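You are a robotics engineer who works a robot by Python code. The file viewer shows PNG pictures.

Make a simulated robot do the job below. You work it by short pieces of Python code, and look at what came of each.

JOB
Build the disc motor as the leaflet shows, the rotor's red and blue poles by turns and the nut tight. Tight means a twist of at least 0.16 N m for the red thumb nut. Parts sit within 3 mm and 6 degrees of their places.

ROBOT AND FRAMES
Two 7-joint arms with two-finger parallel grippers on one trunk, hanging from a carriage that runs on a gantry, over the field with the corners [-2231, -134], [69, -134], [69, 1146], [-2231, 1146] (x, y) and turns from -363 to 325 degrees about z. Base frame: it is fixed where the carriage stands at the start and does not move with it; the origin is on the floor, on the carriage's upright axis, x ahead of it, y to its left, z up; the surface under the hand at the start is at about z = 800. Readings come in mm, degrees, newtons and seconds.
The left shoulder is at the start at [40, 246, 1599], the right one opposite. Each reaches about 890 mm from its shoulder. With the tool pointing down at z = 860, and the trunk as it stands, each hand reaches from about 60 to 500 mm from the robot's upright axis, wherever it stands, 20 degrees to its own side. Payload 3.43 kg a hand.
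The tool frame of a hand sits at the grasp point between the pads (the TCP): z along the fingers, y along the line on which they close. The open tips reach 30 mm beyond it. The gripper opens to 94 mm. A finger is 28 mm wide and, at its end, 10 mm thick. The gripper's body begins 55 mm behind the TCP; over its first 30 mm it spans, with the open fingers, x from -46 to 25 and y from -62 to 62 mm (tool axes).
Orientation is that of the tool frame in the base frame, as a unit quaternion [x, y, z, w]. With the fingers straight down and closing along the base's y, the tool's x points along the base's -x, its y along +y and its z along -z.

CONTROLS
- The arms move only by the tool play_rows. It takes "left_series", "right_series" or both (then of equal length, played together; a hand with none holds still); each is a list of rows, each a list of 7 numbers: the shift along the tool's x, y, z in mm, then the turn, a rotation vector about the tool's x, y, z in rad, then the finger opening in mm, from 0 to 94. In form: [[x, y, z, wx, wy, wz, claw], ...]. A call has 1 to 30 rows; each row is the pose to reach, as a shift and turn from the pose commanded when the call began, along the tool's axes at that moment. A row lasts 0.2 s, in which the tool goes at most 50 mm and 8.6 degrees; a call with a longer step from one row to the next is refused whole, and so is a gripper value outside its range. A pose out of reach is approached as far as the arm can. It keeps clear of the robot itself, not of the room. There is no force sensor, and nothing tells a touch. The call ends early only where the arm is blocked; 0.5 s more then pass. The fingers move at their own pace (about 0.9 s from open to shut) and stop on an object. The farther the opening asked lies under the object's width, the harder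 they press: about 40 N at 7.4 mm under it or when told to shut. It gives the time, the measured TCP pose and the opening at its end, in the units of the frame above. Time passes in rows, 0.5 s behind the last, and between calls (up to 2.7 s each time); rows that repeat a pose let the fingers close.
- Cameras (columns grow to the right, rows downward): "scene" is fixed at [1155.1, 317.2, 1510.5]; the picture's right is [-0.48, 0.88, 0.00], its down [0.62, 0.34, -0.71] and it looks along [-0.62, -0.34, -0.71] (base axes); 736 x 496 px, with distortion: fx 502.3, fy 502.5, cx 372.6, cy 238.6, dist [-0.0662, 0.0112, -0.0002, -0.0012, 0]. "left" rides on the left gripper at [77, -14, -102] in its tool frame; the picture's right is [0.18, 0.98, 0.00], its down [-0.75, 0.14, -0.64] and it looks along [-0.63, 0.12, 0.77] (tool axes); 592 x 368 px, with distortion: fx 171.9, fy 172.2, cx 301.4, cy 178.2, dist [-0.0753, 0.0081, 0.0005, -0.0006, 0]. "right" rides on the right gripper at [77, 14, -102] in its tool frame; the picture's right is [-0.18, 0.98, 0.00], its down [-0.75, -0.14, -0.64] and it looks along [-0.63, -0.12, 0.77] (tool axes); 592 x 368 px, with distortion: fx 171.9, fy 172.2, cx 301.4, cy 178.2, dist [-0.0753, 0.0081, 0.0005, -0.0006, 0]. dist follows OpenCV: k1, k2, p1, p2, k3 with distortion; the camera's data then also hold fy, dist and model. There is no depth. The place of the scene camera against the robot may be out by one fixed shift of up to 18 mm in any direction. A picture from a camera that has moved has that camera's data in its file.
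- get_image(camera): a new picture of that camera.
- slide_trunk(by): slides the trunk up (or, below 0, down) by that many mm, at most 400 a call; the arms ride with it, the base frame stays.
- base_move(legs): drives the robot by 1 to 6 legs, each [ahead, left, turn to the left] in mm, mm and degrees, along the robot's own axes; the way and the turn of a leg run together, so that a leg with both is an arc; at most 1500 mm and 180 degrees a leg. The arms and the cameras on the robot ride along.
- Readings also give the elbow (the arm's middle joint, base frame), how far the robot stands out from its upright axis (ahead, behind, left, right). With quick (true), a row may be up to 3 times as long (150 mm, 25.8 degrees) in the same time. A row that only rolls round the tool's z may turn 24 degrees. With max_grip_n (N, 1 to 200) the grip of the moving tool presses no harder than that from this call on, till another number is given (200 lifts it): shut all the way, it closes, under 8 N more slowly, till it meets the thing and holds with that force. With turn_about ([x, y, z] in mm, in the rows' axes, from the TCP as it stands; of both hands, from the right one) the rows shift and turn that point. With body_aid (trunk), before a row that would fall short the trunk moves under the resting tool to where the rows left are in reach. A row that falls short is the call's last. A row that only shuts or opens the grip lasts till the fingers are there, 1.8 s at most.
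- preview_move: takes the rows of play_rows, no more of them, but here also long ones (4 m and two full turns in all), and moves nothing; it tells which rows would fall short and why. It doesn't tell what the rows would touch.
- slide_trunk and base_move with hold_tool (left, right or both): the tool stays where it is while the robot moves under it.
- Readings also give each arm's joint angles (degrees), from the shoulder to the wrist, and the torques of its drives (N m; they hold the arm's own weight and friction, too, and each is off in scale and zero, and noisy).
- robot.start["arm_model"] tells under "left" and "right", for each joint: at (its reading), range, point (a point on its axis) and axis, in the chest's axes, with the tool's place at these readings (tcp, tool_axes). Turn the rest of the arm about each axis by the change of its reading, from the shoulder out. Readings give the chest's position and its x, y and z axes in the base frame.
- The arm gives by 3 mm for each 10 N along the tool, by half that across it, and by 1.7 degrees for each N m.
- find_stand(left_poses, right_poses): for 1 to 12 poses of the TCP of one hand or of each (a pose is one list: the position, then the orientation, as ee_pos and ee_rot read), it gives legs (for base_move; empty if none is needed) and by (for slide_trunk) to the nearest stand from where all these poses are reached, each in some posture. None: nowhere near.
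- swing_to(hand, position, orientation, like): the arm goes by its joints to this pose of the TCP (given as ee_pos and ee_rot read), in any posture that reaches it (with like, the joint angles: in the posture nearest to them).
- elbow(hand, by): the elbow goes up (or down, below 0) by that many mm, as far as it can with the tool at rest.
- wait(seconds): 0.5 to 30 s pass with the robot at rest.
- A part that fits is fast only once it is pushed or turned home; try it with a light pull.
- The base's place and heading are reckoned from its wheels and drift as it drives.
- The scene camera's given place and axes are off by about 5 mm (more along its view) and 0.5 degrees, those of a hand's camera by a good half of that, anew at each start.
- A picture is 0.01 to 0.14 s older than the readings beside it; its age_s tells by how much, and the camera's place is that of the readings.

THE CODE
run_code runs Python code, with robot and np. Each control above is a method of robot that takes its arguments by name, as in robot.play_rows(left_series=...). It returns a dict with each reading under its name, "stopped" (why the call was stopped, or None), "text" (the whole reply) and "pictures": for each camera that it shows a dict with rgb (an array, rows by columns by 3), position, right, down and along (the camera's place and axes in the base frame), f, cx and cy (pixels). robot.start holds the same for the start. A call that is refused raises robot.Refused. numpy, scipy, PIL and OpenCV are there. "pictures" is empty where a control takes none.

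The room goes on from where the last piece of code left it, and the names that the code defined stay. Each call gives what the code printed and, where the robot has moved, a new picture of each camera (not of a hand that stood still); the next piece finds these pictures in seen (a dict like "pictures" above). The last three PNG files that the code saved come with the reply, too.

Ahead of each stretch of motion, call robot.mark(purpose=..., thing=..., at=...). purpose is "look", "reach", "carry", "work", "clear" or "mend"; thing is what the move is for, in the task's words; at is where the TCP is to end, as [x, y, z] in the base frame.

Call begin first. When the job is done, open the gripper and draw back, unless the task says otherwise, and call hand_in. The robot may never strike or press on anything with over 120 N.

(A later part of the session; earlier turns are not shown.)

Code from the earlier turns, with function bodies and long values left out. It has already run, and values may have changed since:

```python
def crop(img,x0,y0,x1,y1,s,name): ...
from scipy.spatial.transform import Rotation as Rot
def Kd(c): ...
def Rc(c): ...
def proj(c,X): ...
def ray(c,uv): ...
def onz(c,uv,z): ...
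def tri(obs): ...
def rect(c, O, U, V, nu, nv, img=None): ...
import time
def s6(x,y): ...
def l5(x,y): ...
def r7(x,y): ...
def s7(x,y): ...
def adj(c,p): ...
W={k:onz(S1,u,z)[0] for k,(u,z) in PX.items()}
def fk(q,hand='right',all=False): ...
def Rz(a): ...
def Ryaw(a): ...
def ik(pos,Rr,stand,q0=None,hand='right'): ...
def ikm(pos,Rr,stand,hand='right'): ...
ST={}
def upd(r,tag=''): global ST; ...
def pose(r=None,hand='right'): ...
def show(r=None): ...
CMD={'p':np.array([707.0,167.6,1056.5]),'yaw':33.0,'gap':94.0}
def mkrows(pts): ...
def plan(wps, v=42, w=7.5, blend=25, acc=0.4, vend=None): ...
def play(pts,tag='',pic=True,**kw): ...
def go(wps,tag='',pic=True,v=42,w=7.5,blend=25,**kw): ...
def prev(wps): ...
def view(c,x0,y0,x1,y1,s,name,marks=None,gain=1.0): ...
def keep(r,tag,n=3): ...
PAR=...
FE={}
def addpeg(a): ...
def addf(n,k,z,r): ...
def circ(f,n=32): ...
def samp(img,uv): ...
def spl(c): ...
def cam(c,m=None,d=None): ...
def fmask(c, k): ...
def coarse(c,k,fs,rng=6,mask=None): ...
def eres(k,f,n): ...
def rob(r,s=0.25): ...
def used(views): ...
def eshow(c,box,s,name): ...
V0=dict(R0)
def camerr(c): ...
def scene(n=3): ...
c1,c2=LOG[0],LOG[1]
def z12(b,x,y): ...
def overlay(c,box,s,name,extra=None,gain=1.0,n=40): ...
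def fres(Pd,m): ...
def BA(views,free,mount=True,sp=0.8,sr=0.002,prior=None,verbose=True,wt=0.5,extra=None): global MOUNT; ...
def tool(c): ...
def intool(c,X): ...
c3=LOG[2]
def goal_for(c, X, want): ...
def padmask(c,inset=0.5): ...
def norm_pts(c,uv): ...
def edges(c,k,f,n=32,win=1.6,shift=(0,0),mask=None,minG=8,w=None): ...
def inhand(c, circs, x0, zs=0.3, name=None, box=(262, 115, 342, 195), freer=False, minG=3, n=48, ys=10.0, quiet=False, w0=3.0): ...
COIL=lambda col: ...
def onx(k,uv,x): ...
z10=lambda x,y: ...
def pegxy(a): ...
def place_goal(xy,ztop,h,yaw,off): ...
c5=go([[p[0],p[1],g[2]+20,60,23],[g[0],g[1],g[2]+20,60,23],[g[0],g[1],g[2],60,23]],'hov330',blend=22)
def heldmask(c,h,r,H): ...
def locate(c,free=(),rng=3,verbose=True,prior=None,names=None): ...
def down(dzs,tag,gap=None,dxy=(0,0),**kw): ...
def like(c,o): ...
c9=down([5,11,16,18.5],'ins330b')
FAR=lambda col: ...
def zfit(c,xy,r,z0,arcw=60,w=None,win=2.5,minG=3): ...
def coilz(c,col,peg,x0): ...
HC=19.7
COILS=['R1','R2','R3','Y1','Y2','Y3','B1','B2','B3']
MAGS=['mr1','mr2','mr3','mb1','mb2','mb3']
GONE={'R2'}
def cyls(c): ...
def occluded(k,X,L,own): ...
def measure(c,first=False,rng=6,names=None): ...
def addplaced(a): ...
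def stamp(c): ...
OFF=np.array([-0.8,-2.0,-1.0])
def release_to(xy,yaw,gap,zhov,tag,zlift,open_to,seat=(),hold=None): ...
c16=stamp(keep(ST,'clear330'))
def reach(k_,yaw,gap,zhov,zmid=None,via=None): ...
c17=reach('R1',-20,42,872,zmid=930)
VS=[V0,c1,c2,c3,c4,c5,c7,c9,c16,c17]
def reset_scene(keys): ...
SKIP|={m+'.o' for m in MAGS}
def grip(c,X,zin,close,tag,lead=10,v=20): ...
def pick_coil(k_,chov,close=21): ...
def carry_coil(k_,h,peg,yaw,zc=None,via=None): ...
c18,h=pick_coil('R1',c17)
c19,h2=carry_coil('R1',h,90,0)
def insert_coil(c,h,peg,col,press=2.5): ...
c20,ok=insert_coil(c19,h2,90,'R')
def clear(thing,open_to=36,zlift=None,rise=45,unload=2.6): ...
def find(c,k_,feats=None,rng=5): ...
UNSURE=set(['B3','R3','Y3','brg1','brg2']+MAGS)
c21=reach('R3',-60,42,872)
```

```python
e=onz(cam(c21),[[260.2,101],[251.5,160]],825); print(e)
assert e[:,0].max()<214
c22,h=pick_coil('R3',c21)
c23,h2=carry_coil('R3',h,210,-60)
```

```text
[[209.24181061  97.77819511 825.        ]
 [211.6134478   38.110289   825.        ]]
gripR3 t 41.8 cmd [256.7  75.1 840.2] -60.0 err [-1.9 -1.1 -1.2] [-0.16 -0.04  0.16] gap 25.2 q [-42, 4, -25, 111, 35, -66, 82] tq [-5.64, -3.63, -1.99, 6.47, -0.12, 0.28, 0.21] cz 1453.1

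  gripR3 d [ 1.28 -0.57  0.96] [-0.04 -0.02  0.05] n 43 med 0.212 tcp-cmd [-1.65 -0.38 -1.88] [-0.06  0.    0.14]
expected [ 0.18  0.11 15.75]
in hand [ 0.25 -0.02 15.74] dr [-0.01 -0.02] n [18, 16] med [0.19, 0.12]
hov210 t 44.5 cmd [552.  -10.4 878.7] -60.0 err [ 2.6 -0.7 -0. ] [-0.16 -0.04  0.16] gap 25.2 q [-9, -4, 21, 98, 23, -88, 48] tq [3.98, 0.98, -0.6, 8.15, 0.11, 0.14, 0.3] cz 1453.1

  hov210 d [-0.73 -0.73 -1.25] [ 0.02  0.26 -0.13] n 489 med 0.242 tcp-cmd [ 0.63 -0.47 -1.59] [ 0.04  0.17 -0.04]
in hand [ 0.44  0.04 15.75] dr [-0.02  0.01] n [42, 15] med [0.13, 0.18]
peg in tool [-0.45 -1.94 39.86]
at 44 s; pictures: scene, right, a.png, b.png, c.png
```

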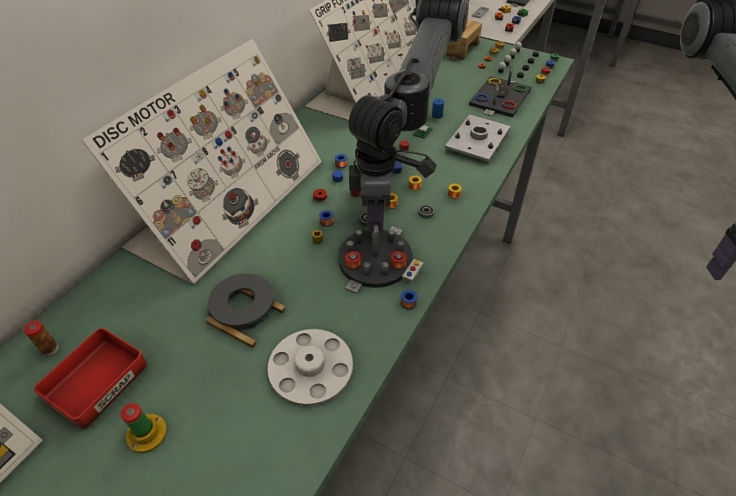

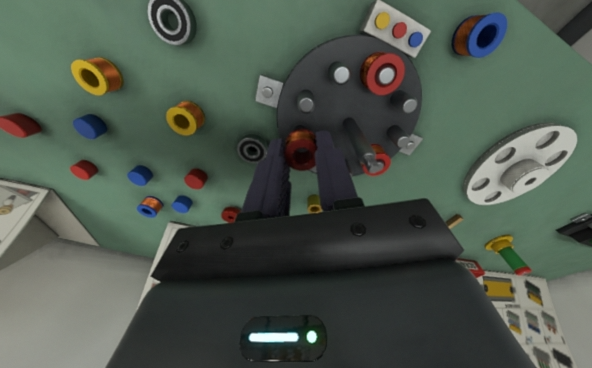

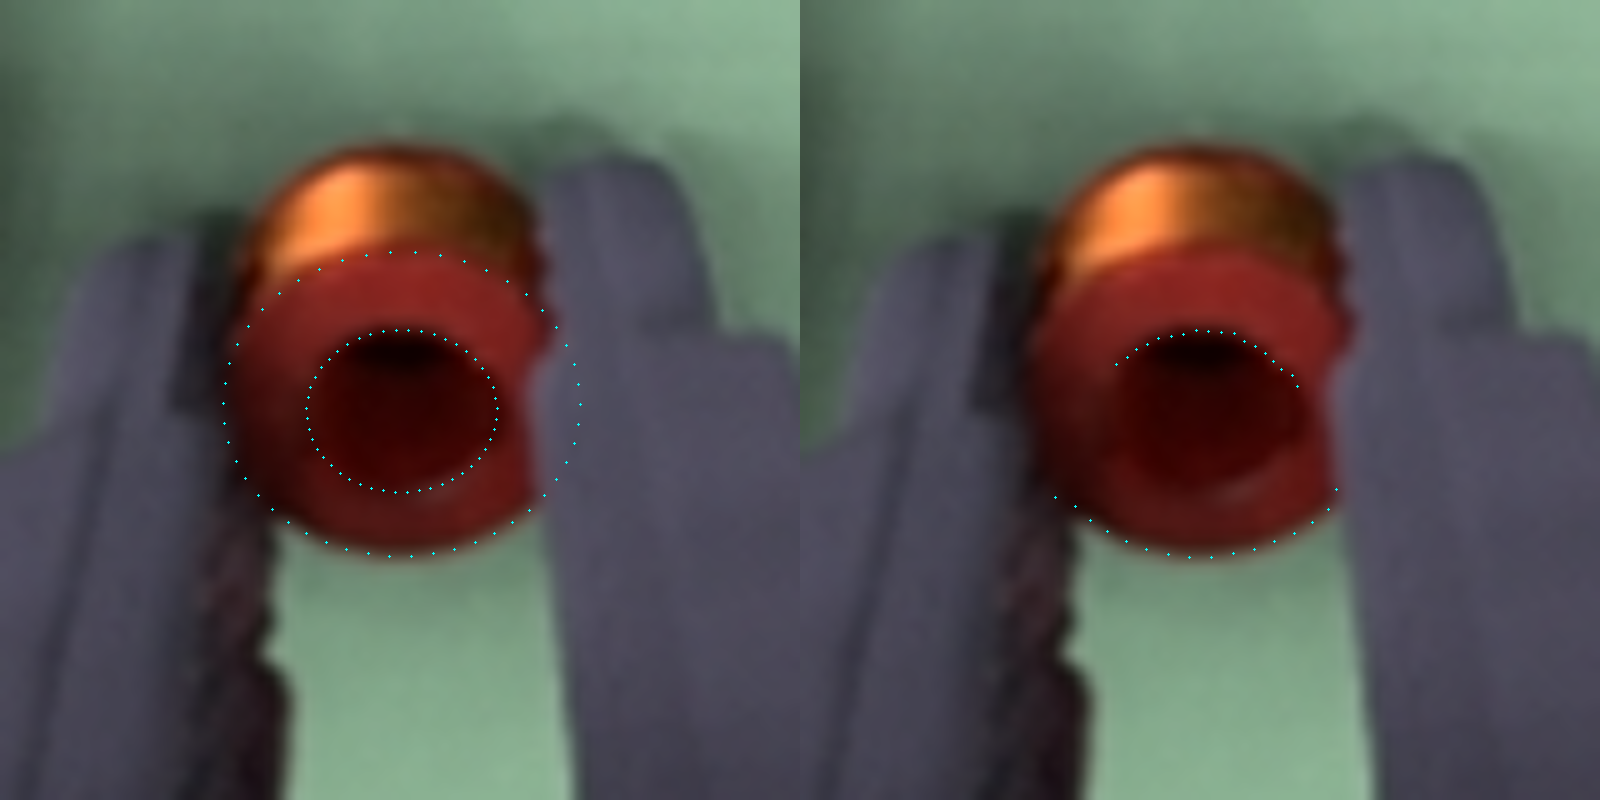

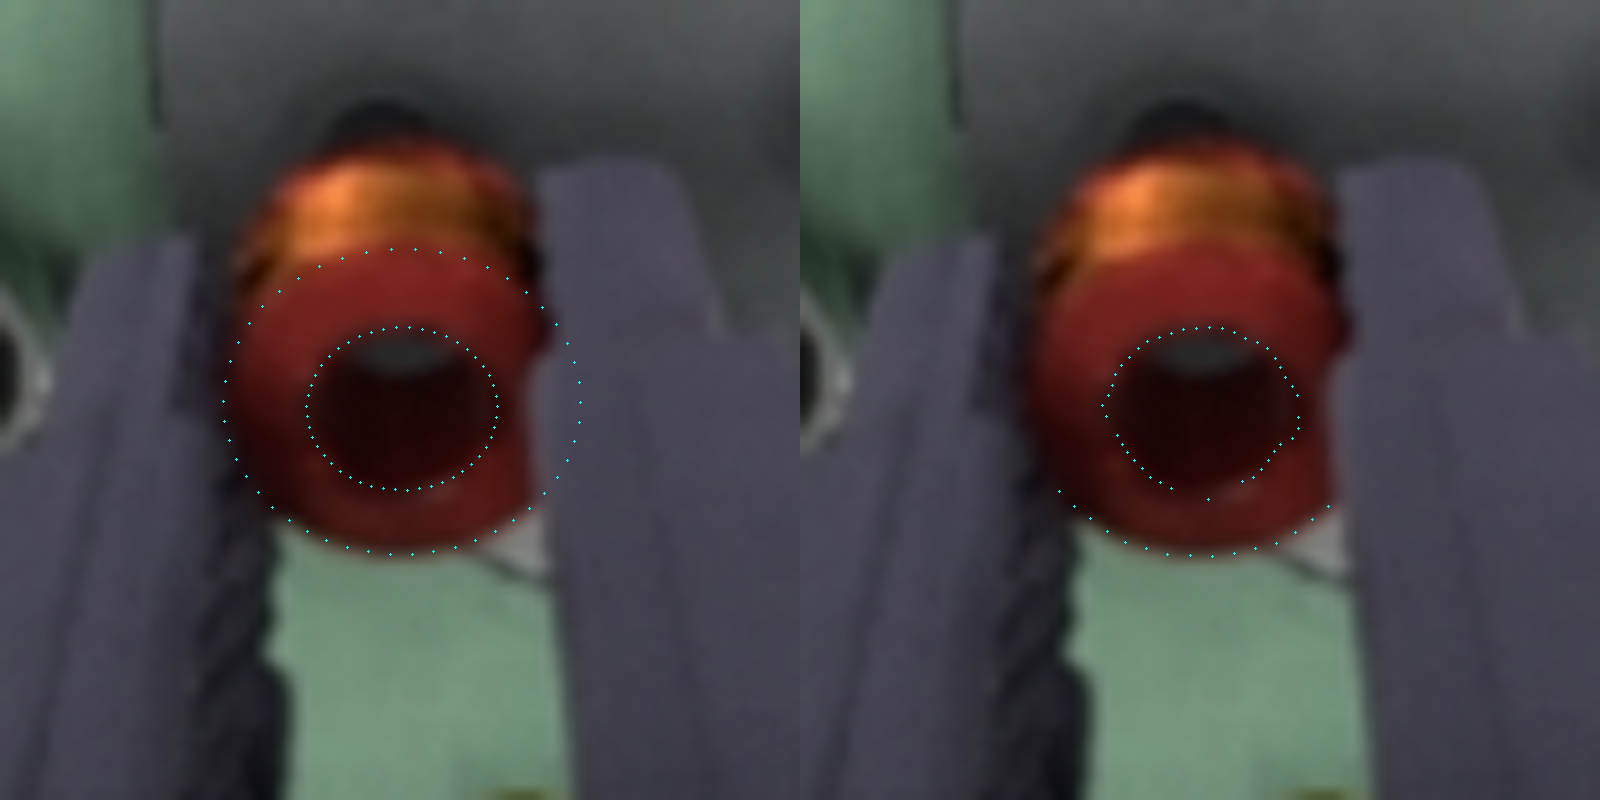

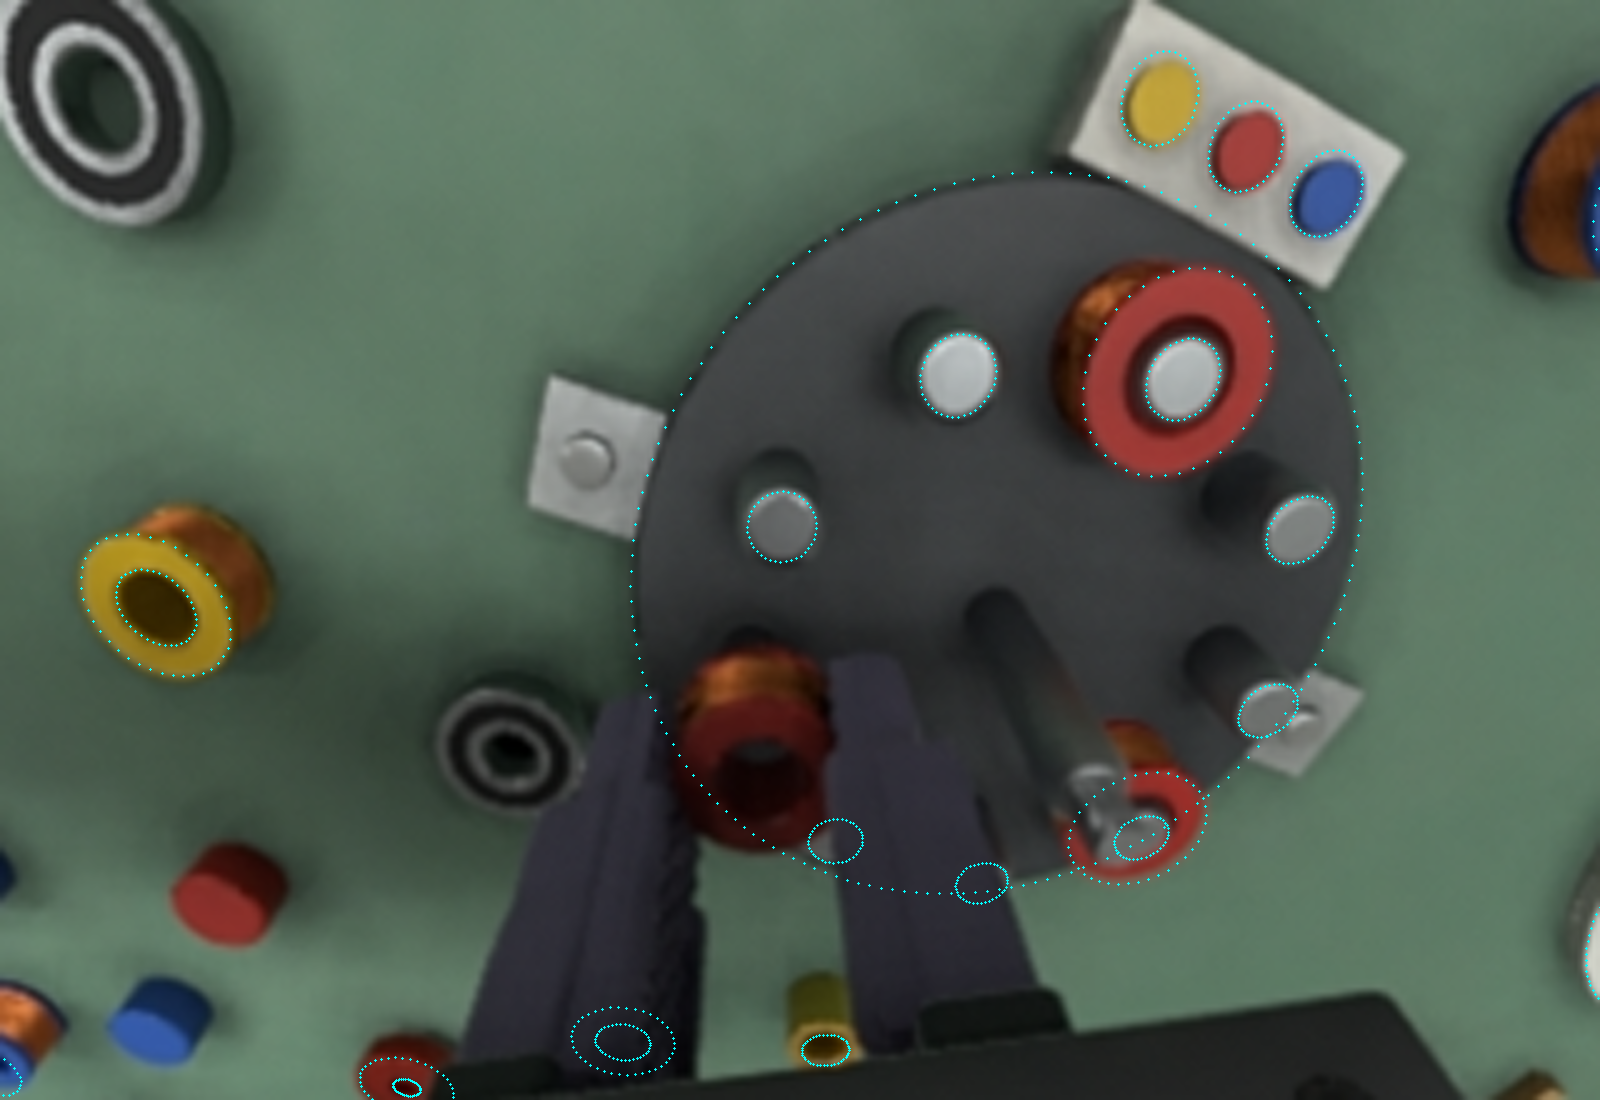

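```python
VS=[V0,c1,c2,c3,c5,c9,c16,c17,c19,c21,c23]
for a in VS:
    a['skip']=set(a.get('skip',set()))|{'B3.o','B3.i'}; measure(a)
t0=time.time()
BA(VS,used(VS),verbose=False)
for a in VS: measure(a)
BA(VS,used(VS)); print(time.time()-t0)
locate(c22,verbose=False); e=intool(c22,FE['R3.i'](PAR)); print(e)
h2=inhand(c23,COIL('R'),[0.3,0,e[2]],0.2,ys=0.4); print('peg in tool',intool(c23,FE['p210'](PAR)).round(2))
```

```text
B1x=552.50(0.64) B1y=-122.88(0.54) B2x=656.62(0.45) B2y=113.09(0.46) C330x=634.26(0.45) C330y=-11.82(0.36) C90x=593.81(0.45) C90y=59.75(0.37) R1x=508.96(0.53) R1y=63.77(0.47) R2x=768.26(0.60) R2y=-41.98(0.56) R3x=255.02(0.90) R3y=74.76(1.01) Rp=47.83(0.14) Rt=77.64(0.24) Y1x=441.30(0.70) Y1y=-34.07(0.61) Y2x=362.96(0.89) Y2y=-16.48(0.77) Y3x=346.85(1.17) Y3y=69.23(1.03) ax=592.94(0.40) ay=11.91(0.33) dl=-0.10(0.15) dt=14.93(0.08) nutx=496.34(0.82) nuty=-175.30(0.73) rb=69.80(0.21) rci=7.38(0.05) rco=13.85(0.05) rii=21.51(0.11) ringx=799.61(0.81) ringy=-137.22(0.71) rio=55.68(0.19) rn=14.06(0.14) rni=4.13(0.17) rotorx=845.32(0.88) rotory=35.73(0.71) rp=5.35(0.02) rrd=66.00(0.23) rspi=6.43(0.07) rt=5.35(0.04) spacerx=605.90(0.55) spacery=-109.11(0.48) zb=813.91(1.57) zc=822.72(1.56) zcp=834.27(1.59) zn=815.88(1.62) zp=837.34(1.55) zrd=812.48(1.61) zri=820.57(1.59) zsp=822.32(1.60) zt=818.70(1.57) fz=25.94(1.51) fw=13.35(0.21) fg=0.73(0.27)
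mount [0.24 1.75 7.4 ] [ 0.17 -0.09  0.35] sd [0.28 0.97 1.33] [0.05 0.1  0.12] cam in tool [ 70.97  13.11 -97.46]
  start d [-0.5   0.84 -0.19] [-0.01  0.01 -0.06] n 185 med 0.145 tcp-cmd  [-0.02  0.01 -0.04]
  in1 d [ 1.06 -0.47  1.04] [ 0.02 -0.07  0.25] n 459 med 0.148 tcp-cmd [-1.44 -1.08  0.82] [-0.11  0.22  0.15]
  hovR2 d [ 0.21  0.9  -0.35] [ 0.05 -0.02  0.05] n 378 med 0.171 tcp-cmd [-1.26 -0.57 -0.72] [ 0.13  0.11 -0.2 ]
  hovR2b d [-0.08  0.37 -1.  ] [-0.01  0.04 -0.08] n 312 med 0.214 tcp-cmd [ 0.64 -1.53 -1.71] [ 0.05  0.29 -0.2 ]
  hov330 d [ 0.59  0.09 -0.2 ] [-0.01 -0.03 -0.06] n 347 med 0.158 tcp-cmd [ 0.44 -2.36 -0.72] [ 0.03  0.21 -0.19]
  ins330b d [-0.28 -0.12  1.06] [ 0.1   0.13 -0.08] n 290 med 0.175 tcp-cmd [ 0.42 -2.    4.09] [ 0.   -0.02 -0.13]
  clear330 d [-0.18 -0.01 -0.16] [ 0.   -0.01 -0.06] n 472 med 0.132 tcp-cmd [ 0.07 -2.47  0.05] [-0.26 -0.22  0.09]
  hovR1 d [-0.18 -0.6   0.39] [ 0.    0.06 -0.03] n 232 med 0.252 tcp-cmd [-2.   -0.05 -1.65] [-0.09 -0.17  0.28]
  hov90 d [-0.63  0.21 -0.03] [-0.01 -0.01 -0.02] n 236 med 0.188 tcp-cmd [-0.23 -1.57  0.03] [ 0.11 -0.08 -0.11]
  hovR3 d [0.   0.   0.09] [-0.    0.01  0.  ] n 76 med 0.125 tcp-cmd [-1.63 -0.17 -1.03] [-0.12 -0.06 -0.05]
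  hov210 d [-0.49 -0.37 -0.7 ] [-0.07  0.17 -0.03] n 484 med 0.167 tcp-cmd [ 1.15 -0.23 -0.88] [-0.05  0.08  0.06]
37.18787121772766
[ 0.47841845 -0.11621423 15.40688199]
in hand [ 0.64  0.08 15.42] dr [-0.05 -0.  ] n [42, 15] med [0.16, 0.19]
peg in tool [-0.33 -2.02 40.49]
at 44 s; pictures: none, as the robot has not moved
```

```python
def insert_coil(c,h,peg,col,press=3.0):
    X=np.array(FE['p%d'%peg](PAR)[:3]); g=goal_for(c,X,h+[0,0,HC+2.0]); y=CMD['yaw']; gp=CMD['gap']
    print('correction',(g-CMD['p']).round(2))
    assert np.linalg.norm((g-CMD['p'])[:2])<4.5 and -8<(g-CMD['p'])[2]<1
    D=23.5; ds=[0,2.0,6,13,D-3,D+press]
    c2=stamp(play([[g[0],g[1],g[2]-d,y,gp] for d in ds],'seat%d'%peg)); c2['extra_mask']=c['extra_mask']; c2['skip']|={'p%d'%peg}
    locate(c2); pt=intool(c2,X); print('peg in tool',pt.round(2),'held',h.round(2)); coilz(c2,col,peg,h)
    view(c2,242,100,362,200,8,'a.png',gain=1.6)
    load=(tool(c2)[0]-c2['cp'])[2]-(tool(c)[0]-c['cp'])[2]; print('load mm',round(load,2))
    return c2,abs(pt[2]-(h[2]-2.0))<1.5 and 0.8<load<5.5,load
c24,ok,load=insert_coil(c23,h2,210,'R'); print(ok)
assert ok
clear('red coil',unload=load-0.4); addplaced(210)
robot.mark(purpose='reach',thing='yellow coil',at=[PAR['Y1x'],PAR['Y1y'],840])
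c25=reach('Y1',-80,42,872)
find(c25,'Y1'); overlay(c25,(150,0,470,220),5,'b.png')
```

```text
correction [-1.34 -1.9  -3.37]
seat210 t 45.9 cmd [550.6 -12.3 848.8] -60.0 err [ 0.9 -0.3  1.2] [-0.11 -0.2  -0.  ] gap 25.2 q [-8, -6, 23, 93, 22, -82, 47] tq [3.52, -0.27, -1.57, 6.08, -0.09, -0.14, 0.19] cz 1453.1

  seat210 d [-1.2  -0.32  0.3 ] [-0.05  0.01 -0.05] n 353 med 0.224 tcp-cmd [0.57 0.29 1.78] [-0.04 -0.14 -0.02]
peg in tool [-0.07  0.25 13.28] held [ 0.64  0.08 15.42]
seat210 coil top in tool 15.68, peg proud 2.40
load mm 2.66
True
clear t 47.8 cmd [550.6 -12.3 893.8] -60.0 err [ 0.6 -0.1  1.2] [-0.02 -0.26 -0.  ] gap 36.0 q [-10, -4, 19, 101, 24, -90, 49] tq [3.97, 1.26, -0.17, 7.32, 0.06, 0.11, 0.18] cz 1453.0
hovY1 t 50.5 cmd [442.1 -32.1 873. ] -80.0 err [ 1.  -0.4 -0.1] [-0.22 -0.26  0.23] gap 42.3 q [-26, -10, 28, 111, -28, -82, 111] tq [-0.24, -0.71, 0.37, 7.29, -0.18, 0.17, 0.15] cz 1453.0
Y1x=441.01(0.20) Y1y=-33.96(0.21) Y2x=362.89(0.27) Y2y=-16.56(0.24) Y3x=346.81(0.36) Y3y=69.19(0.25)
  hovY1 d [ 0.36  0.58 -0.17] [-0.01 -0.04 -0.05] n 309 med 0.209 tcp-cmd [ 1.14 -0.29 -1.03] [-0.1  -0.25  0.19]
Y1 {'Y1.o': 32, 'Y1.i': 20} moved [-0.29  0.11] in tool [-1.07 -2.68 49.24]
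med 0.17
at 51 s; pictures: scene, right, a.png, b.png
```

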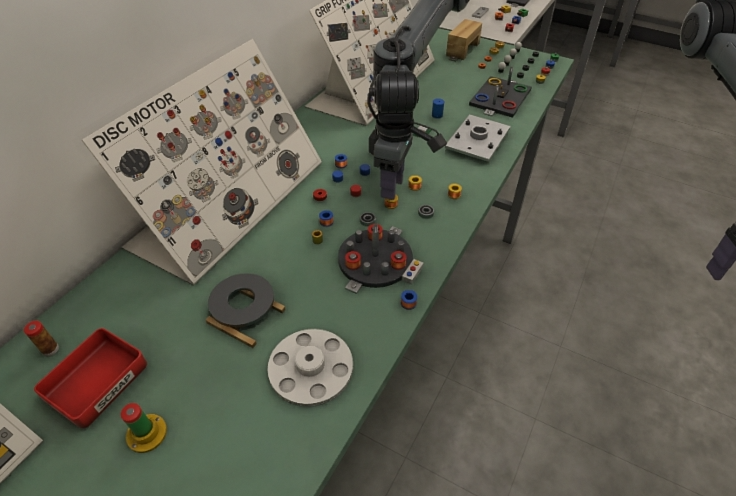

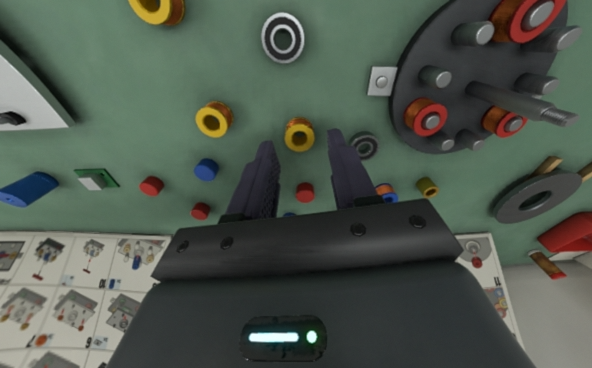

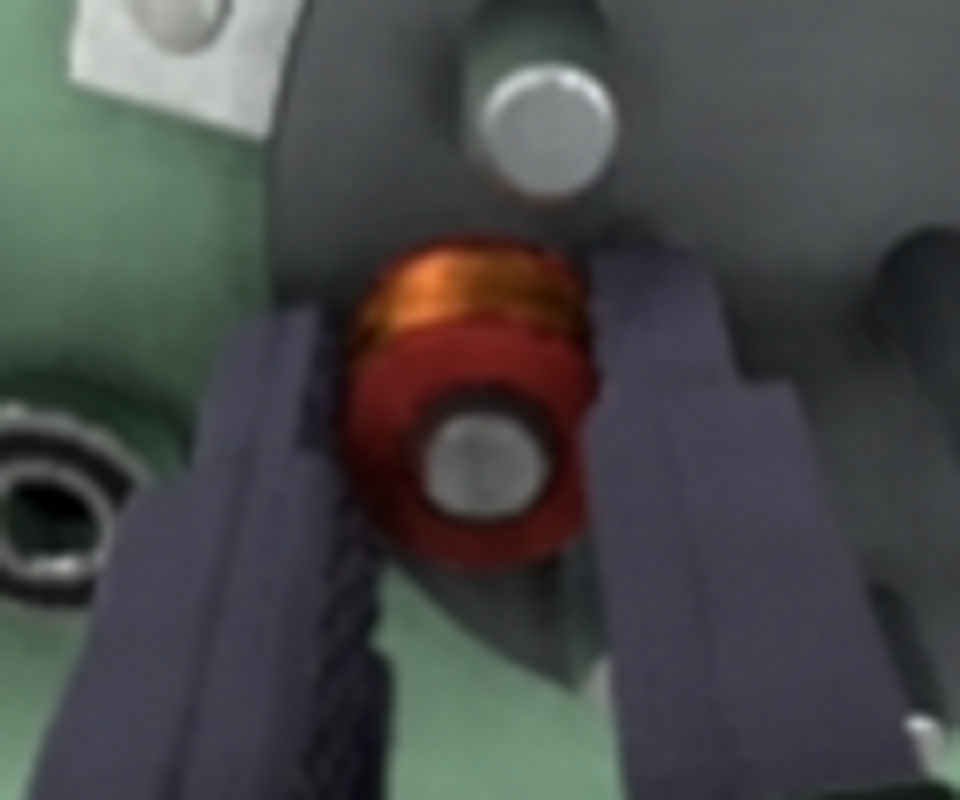

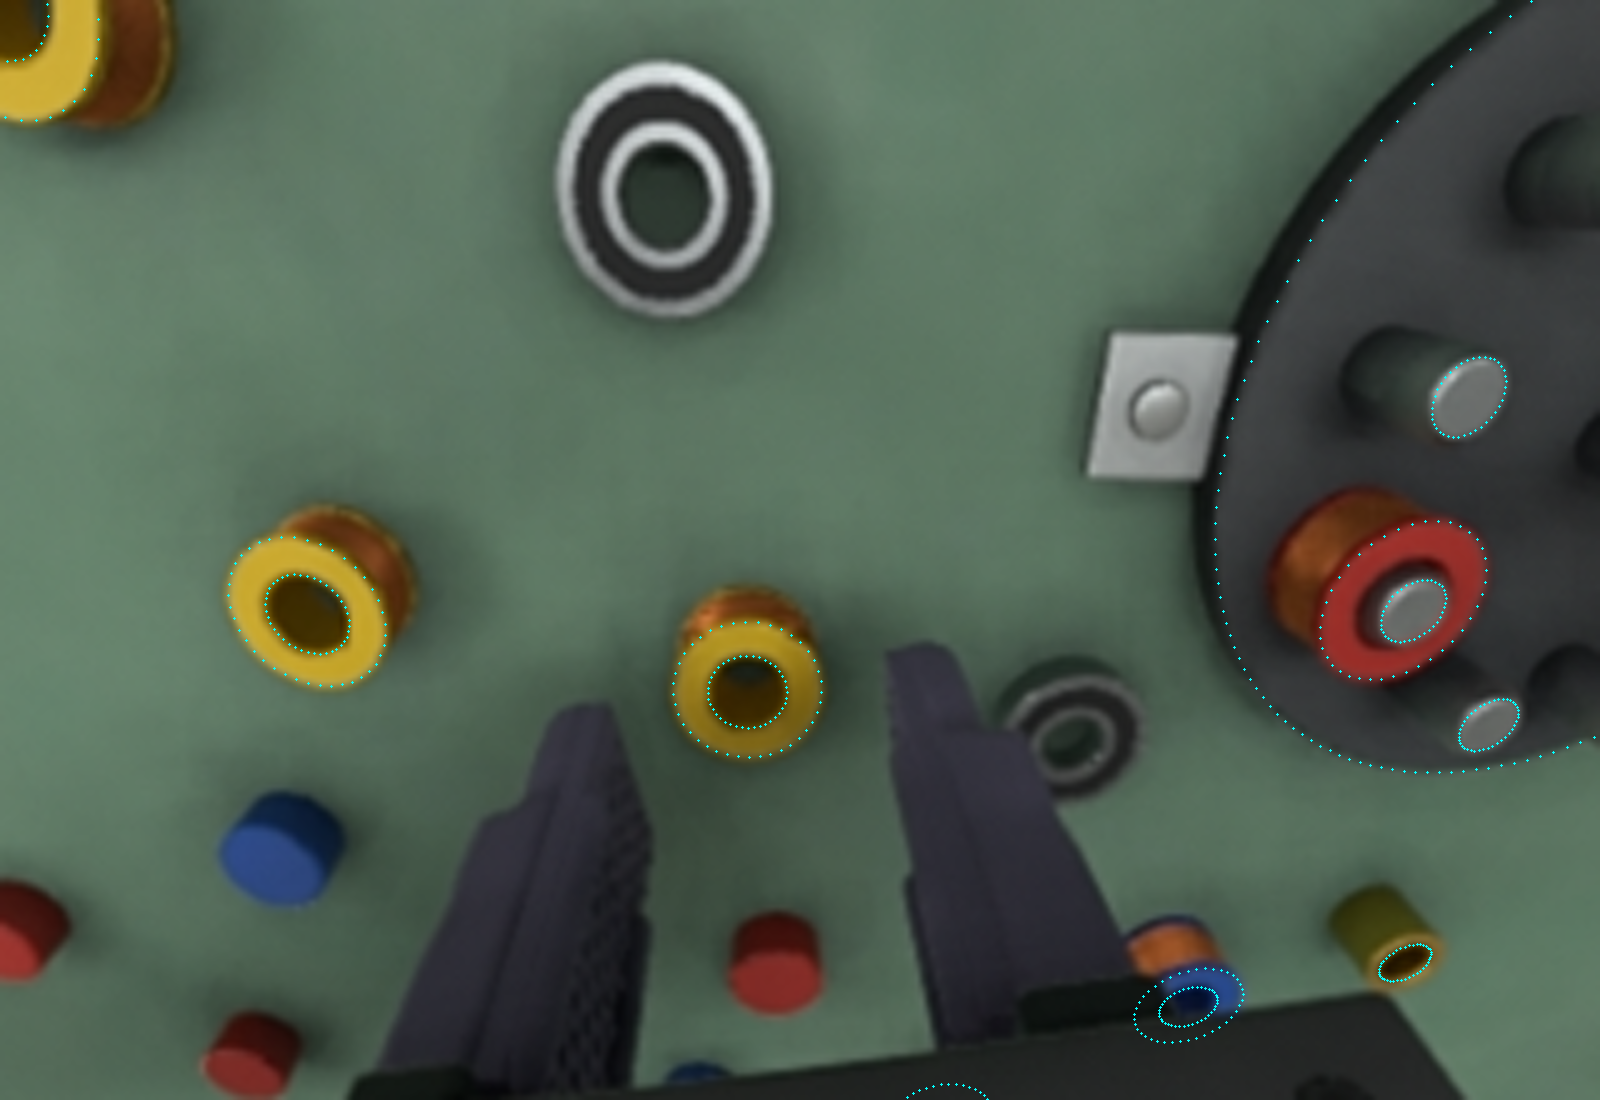

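```python
c26,h=pick_coil('Y1',c25)
c27,h2=carry_coil('Y1',h,10,-80,zc=942)
```

```text
gripY1 t 52.6 cmd [439.8 -33.6 840.3] -80.0 err [0.3 0.7 0.7] [-0.22 -0.26  0.23] gap 27.1 q [-27, -6, 24, 105, -24, -76, 112] tq [-1.63, 0.29, 0.0, 7.37, 0.07, 0.21, 0.27] cz 1452.9

  gripY1 d [ 1.02  0.91 -1.01] [ 0.08  0.05 -0.04] n 174 med 0.302 tcp-cmd [-0.19  0.73 -1.62] [-0.04 -0.23  0.22]
expected [-1.26  1.14 15.92]
in hand [-1.49  0.32 15.95] dr [ 0.06 -0.07] n [26, 16] med [0.41, 0.28]
hov10 t 54.4 cmd [640.3  23.6 879. ] -80.0 err [-198.   -58.2   19.8] [-0.22 -0.26  0.23] gap 27.0 q [-20, -13, 40, 112, -68, -86, 139] tq [-0.06, -0.27, -0.21, 7.37, 0.04, 0.22, 0.12] cz 1452.6

  hov10 d [-0.77  0.67 -1.39] [-0.06  0.08 -0.  ] n 345 med 0.215 tcp-cmd [-198.58  -58.47   18.65] [-0.24 -0.19  0.19]
in hand [-1.07  0.35 15.94] dr [ 0.04 -0.  ] n [47, 13] med [0.34, 0.34]
peg in tool [ 19.38 204.8   60.73]
at 54 s; pictures: scene, right, a.png, b.png, c.png
```

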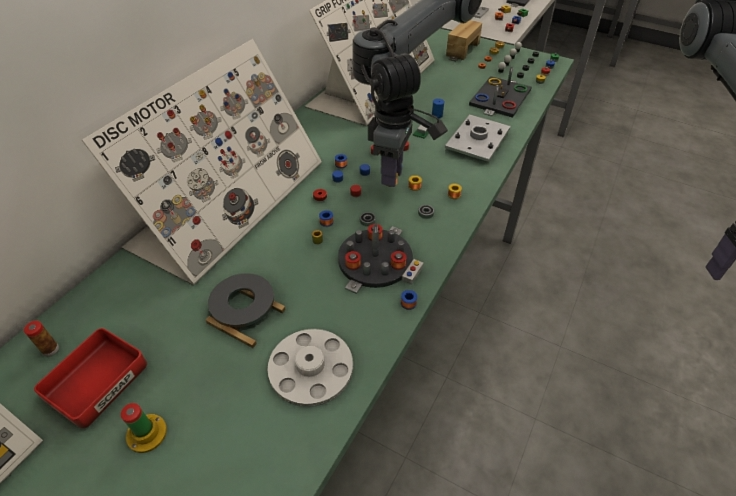

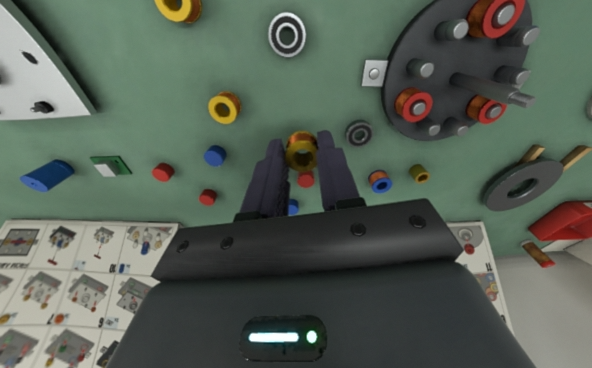

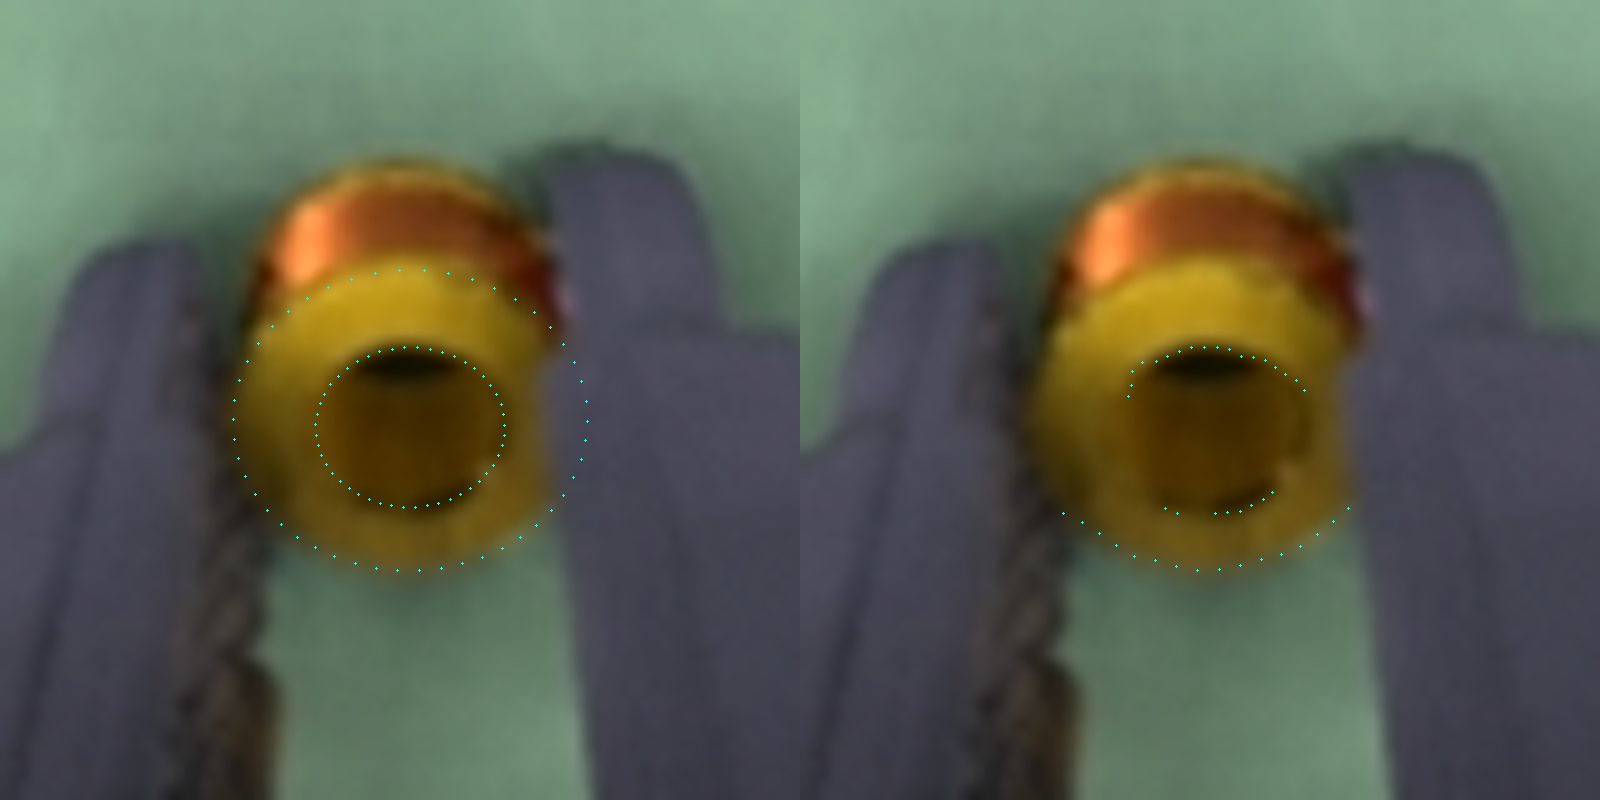

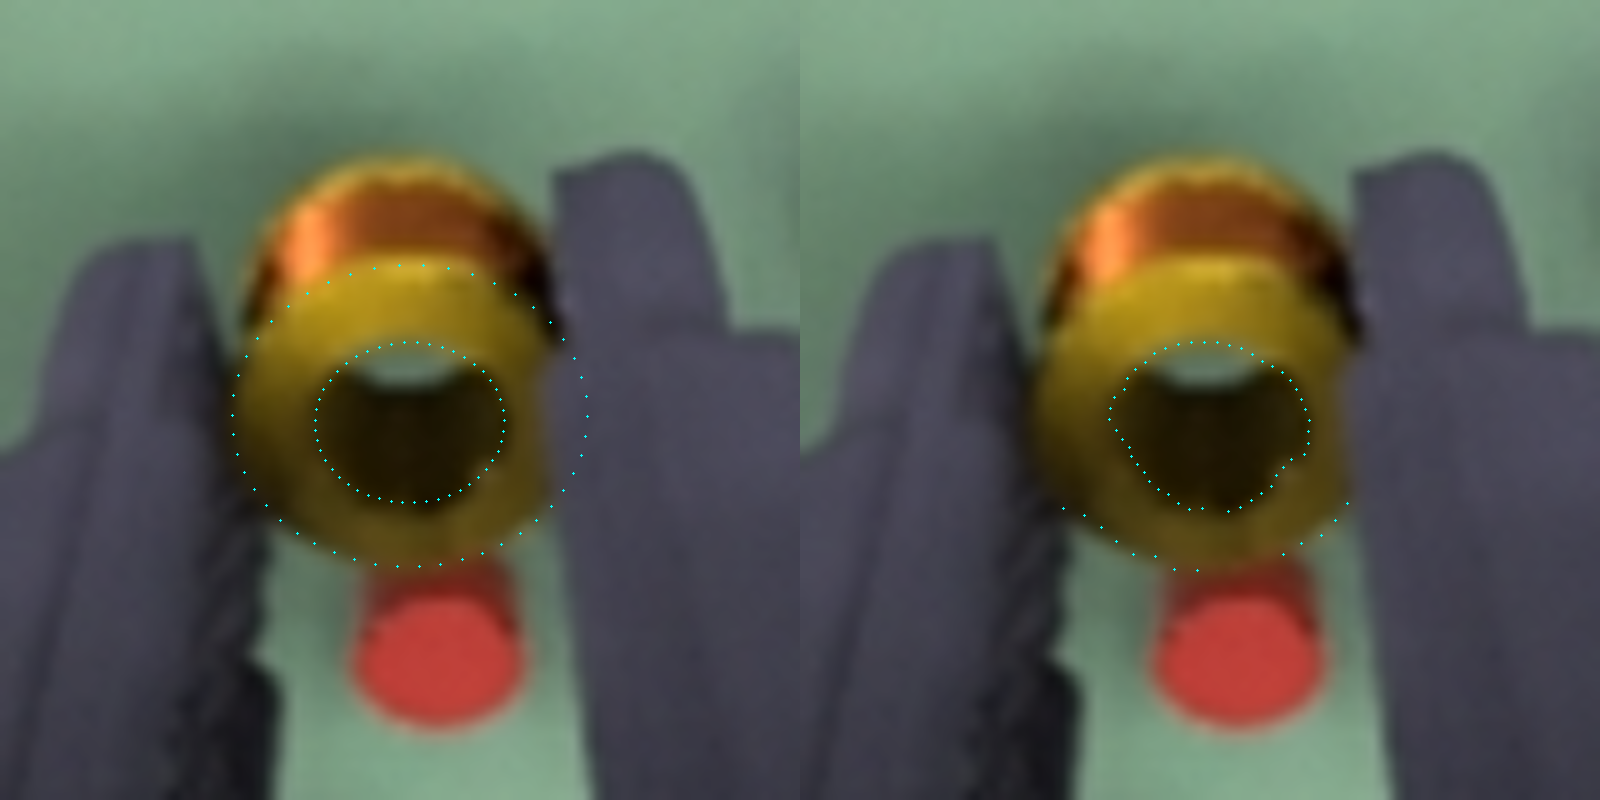

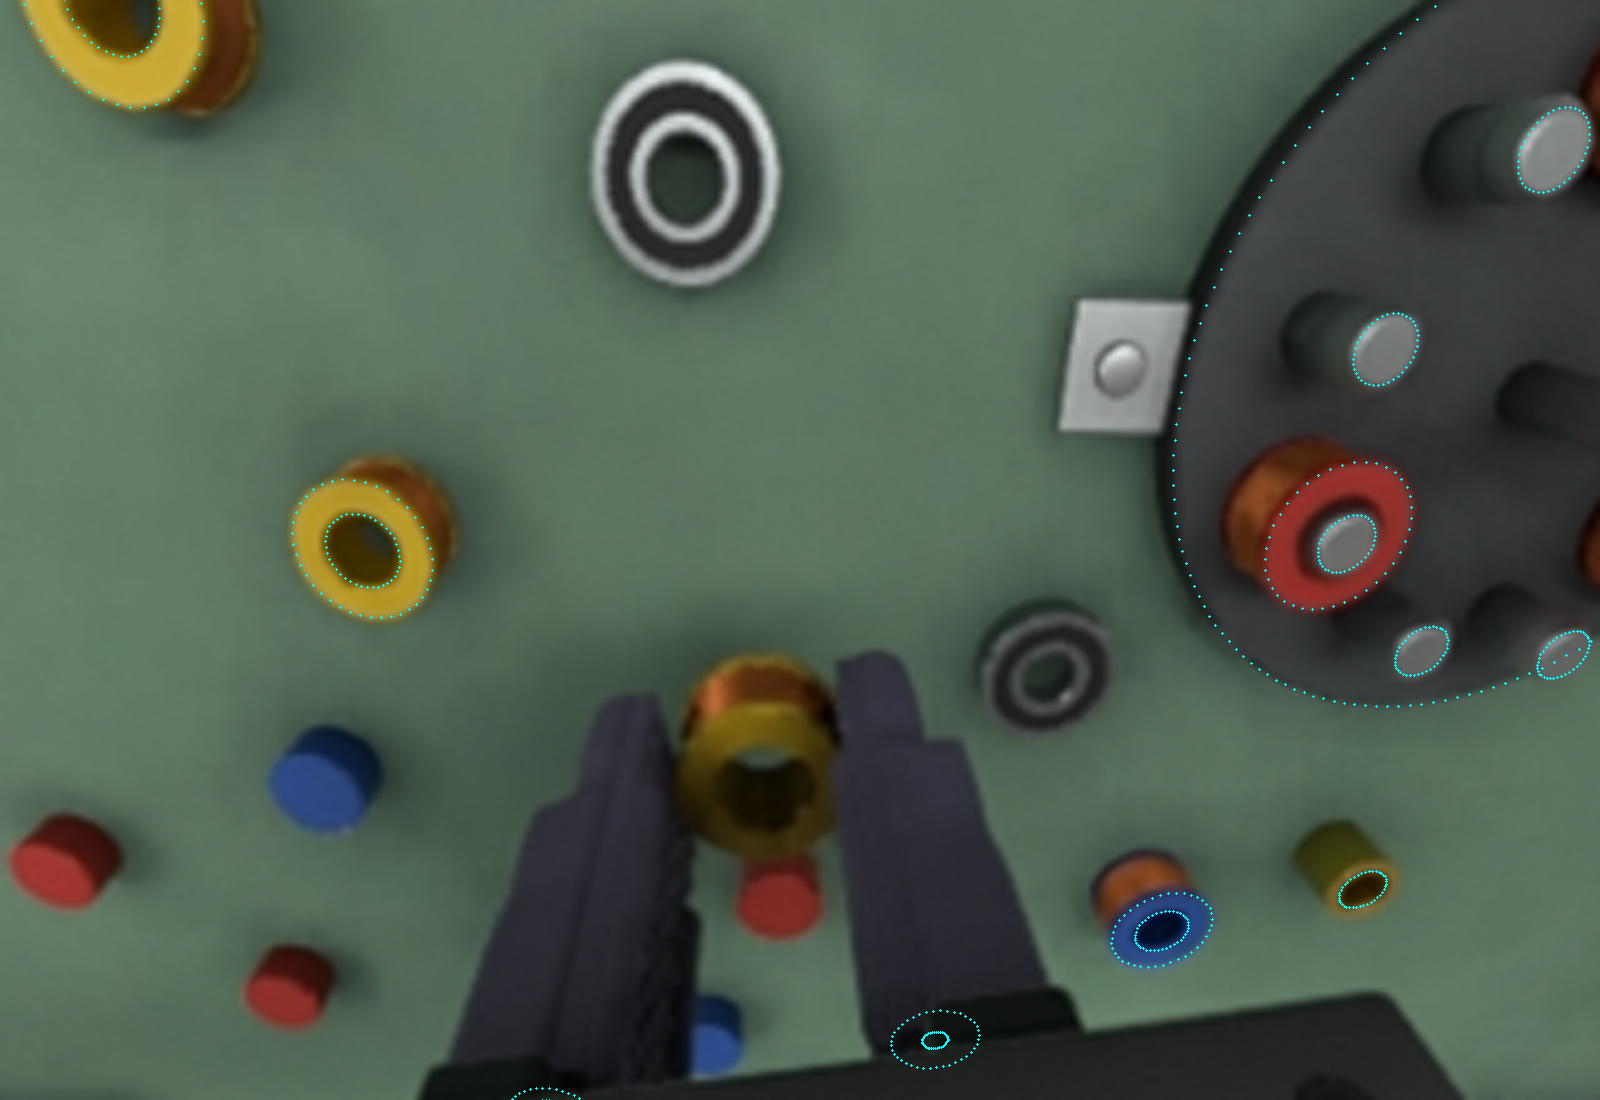

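```python
print(ST['text'])
p,Rr=tool(c27); print(p)
CMD['p']=p-np.array([0.5,0,-1.0]); print(CMD)
g=place_goal(pegxy(10),PAR['zp']+5+HC,h,-80,OFF)
def prevplan(wps,**kw):
    tr=plan(wps,**kw); r=robot.preview_move(right_series=mkrows(tr[:30])); print(len(tr),r['text']); return r
r=prevplan([[500,-15,942,-80,21],[g[0],g[1],942,-80,21],[*g,-80,21]]); print(r.keys())
r=prevplan([[500,-15,900,-80,21],[530,-15,942,-80,21],[g[0],g[1],942,-80,21],[*g,-80,21]])
r=prevplan([[520,80,900,-80,21],[g[0],80,900,-80,21],[g[0],g[1],900,-80,21],[*g,-80,21]])
```

```text
time: 54.4
left_ee_pos: [448.4, 580.7, 963.3]
left_ee_rot: [-0.284, 0.959, 0.0, -0.001]
left_finger_gap: 93.8
left_joint angles: [25.1, -3.6, -7.7, 68.7, 0.6, -94.0, 7.8]
left_joint torques: [17.23, -1.87, -0.38, 10.74, 0.0, 0.09, 0.31]
left_elbow: [117.7, 433.5, 1158.8]
right_ee_pos: [442.3, -34.6, 898.8]
right_ee_rot: [0.641, 0.767, 0.0, 0.003]
right_finger_gap: 27.0
right_joint angles: [-20.0, -12.7, 39.9, 112.2, -67.8, -86.4, 139.2]
right_joint torques: [-0.06, -0.27, -0.21, 7.37, 0.04, 0.22, 0.12]
right_elbow: [121.1, -58.8, 1129.2]
right hand out of reach, approached as far as the arm can: row 3 (row 3: the arm would meet the robot's body; short by 29.0 mm and 0.0 degrees)
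right joints allow a turn about the tool's z of: [0.0, -320.0]
trunk travel left (down, up): [-607.0, 174.0]
robot x, y, heading: [62.7, 131.2, 32.8]
stands out: [616.0, 128.0, 307.0, 431.0]
chest position: [60.8, 131.1, 1452.6]
chest axes: [[0.8387, 0.5446, -0.0001], [-0.5446, 0.8387, -0.0003], [-0.0001, 0.0003, 1.0]]
[441.71933147 -34.92103833 897.63737622]
{'p': array([441.21933147, -34.92103833, 898.63737622]), 'yaw': -80.0, 'gap': 21.0}
9 right hand would fall short: row 1, 2, 3, 4, 5, 6 (row 1: the arm would meet the robot's body; short by 16.0 mm and 0.0 degrees; another posture of the arm reaches the last pose; with body_aid the robot looks for a place from which the rows are in reach)
dict_keys(['stopped', 'text', 'right hand would fall short', 'pictures'])
9 right hand would fall short: row 3 (row 3: the arm would meet the robot's body; short by 7.0 mm and 0.0 degrees; another posture of the arm reaches the last pose; with body_aid the robot looks for a place from which the rows are in reach)
10 every row is in reach
at 54 s; pictures: scene
```

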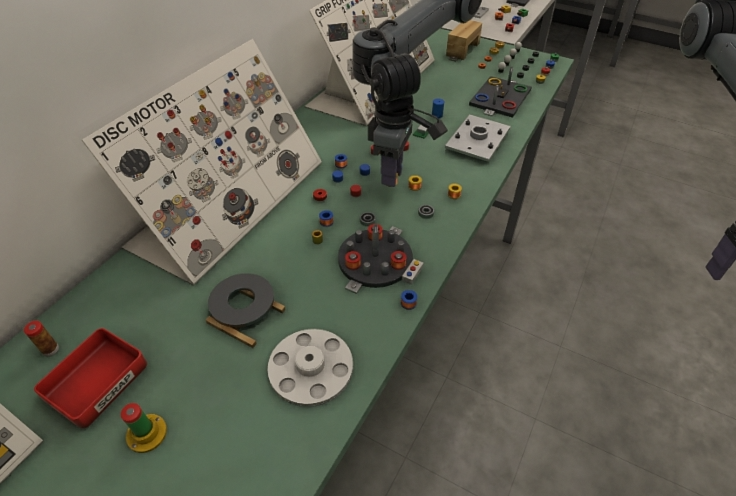

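```python
def play(pts,tag='',pic=True,**kw):
    pts=np.array(pts,float)
    for i in range(0,len(pts),30):
        ch=pts[i:i+30]; rows=mkrows(ch)
        pv=robot.preview_move(right_series=rows)
        if 'every row is in reach' not in pv['text']:
            print(ch.round(0)); raise RuntimeError('not moved: '+pv['text'])
        r=upd(robot.play_rows(right_series=rows,**kw))
        CMD['p']=ch[-1,:3].copy();CMD['yaw']=float(ch[-1,3]);CMD['gap']=float(ch[-1,4])
        if r.get('stopped') or 'out of reach' in r['text'] or np.linalg.norm(pose(r)[0]-CMD['p'])>14:
            print(r['text']); raise RuntimeError('stopped')
    p,Rr=pose(r); e=Rot.from_matrix(Rr@Ryaw(CMD['yaw']).T).as_rotvec()
    print(tag,'t',r['time'],'cmd',CMD['p'].round(1),round(CMD['yaw'],1),'err',(p-CMD['p']).round(1),np.degrees(e).round(2),'gap',r['right_finger_gap'],'q',np.round(r['right_joint angles']).astype(int).tolist(),'tq',r['right_joint torques'],'cz',r['chest position'][2])
    if pic: return keep(r,tag)
robot.mark(purpose='carry',thing='yellow coil',at=[*pegxy(10),851])
r=upd(robot.slide_trunk(by=75)); show()
CMD['p'][2]+=r['chest position'][2]-1452.8
r=prevplan([[g[0],g[1],945,-80,21],[*g,-80,21]])
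```

```text
STOPPED: the arm was blocked (arm near the robot's body); the commanded pose is now the measured one
t 55.2 tcp [442.  -34.  903.6] yaw/tilt [-79.77  -0.34  -0.13] gap 27.0 q [-19.6, -12.5, 40.2, 111.9, -70.3, -86.3, 141.4] tq [-0.9, 0.27, 0.61, 7.01, 0.14, 0.05, 0.21] elbow [124.0, -58.0, 1134.6] chest [61.2, 130.3, 1458.2]
9 right hand would fall short: row 1, 2, 3, 4, 5, 6 (row 1: the arm would meet the robot's body; short by 12.0 mm and 0.0 degrees; another posture of the arm reaches the last pose; with body_aid the robot looks for a place from which the rows are in reach)
at 55 s; pictures: scene, right, left
```

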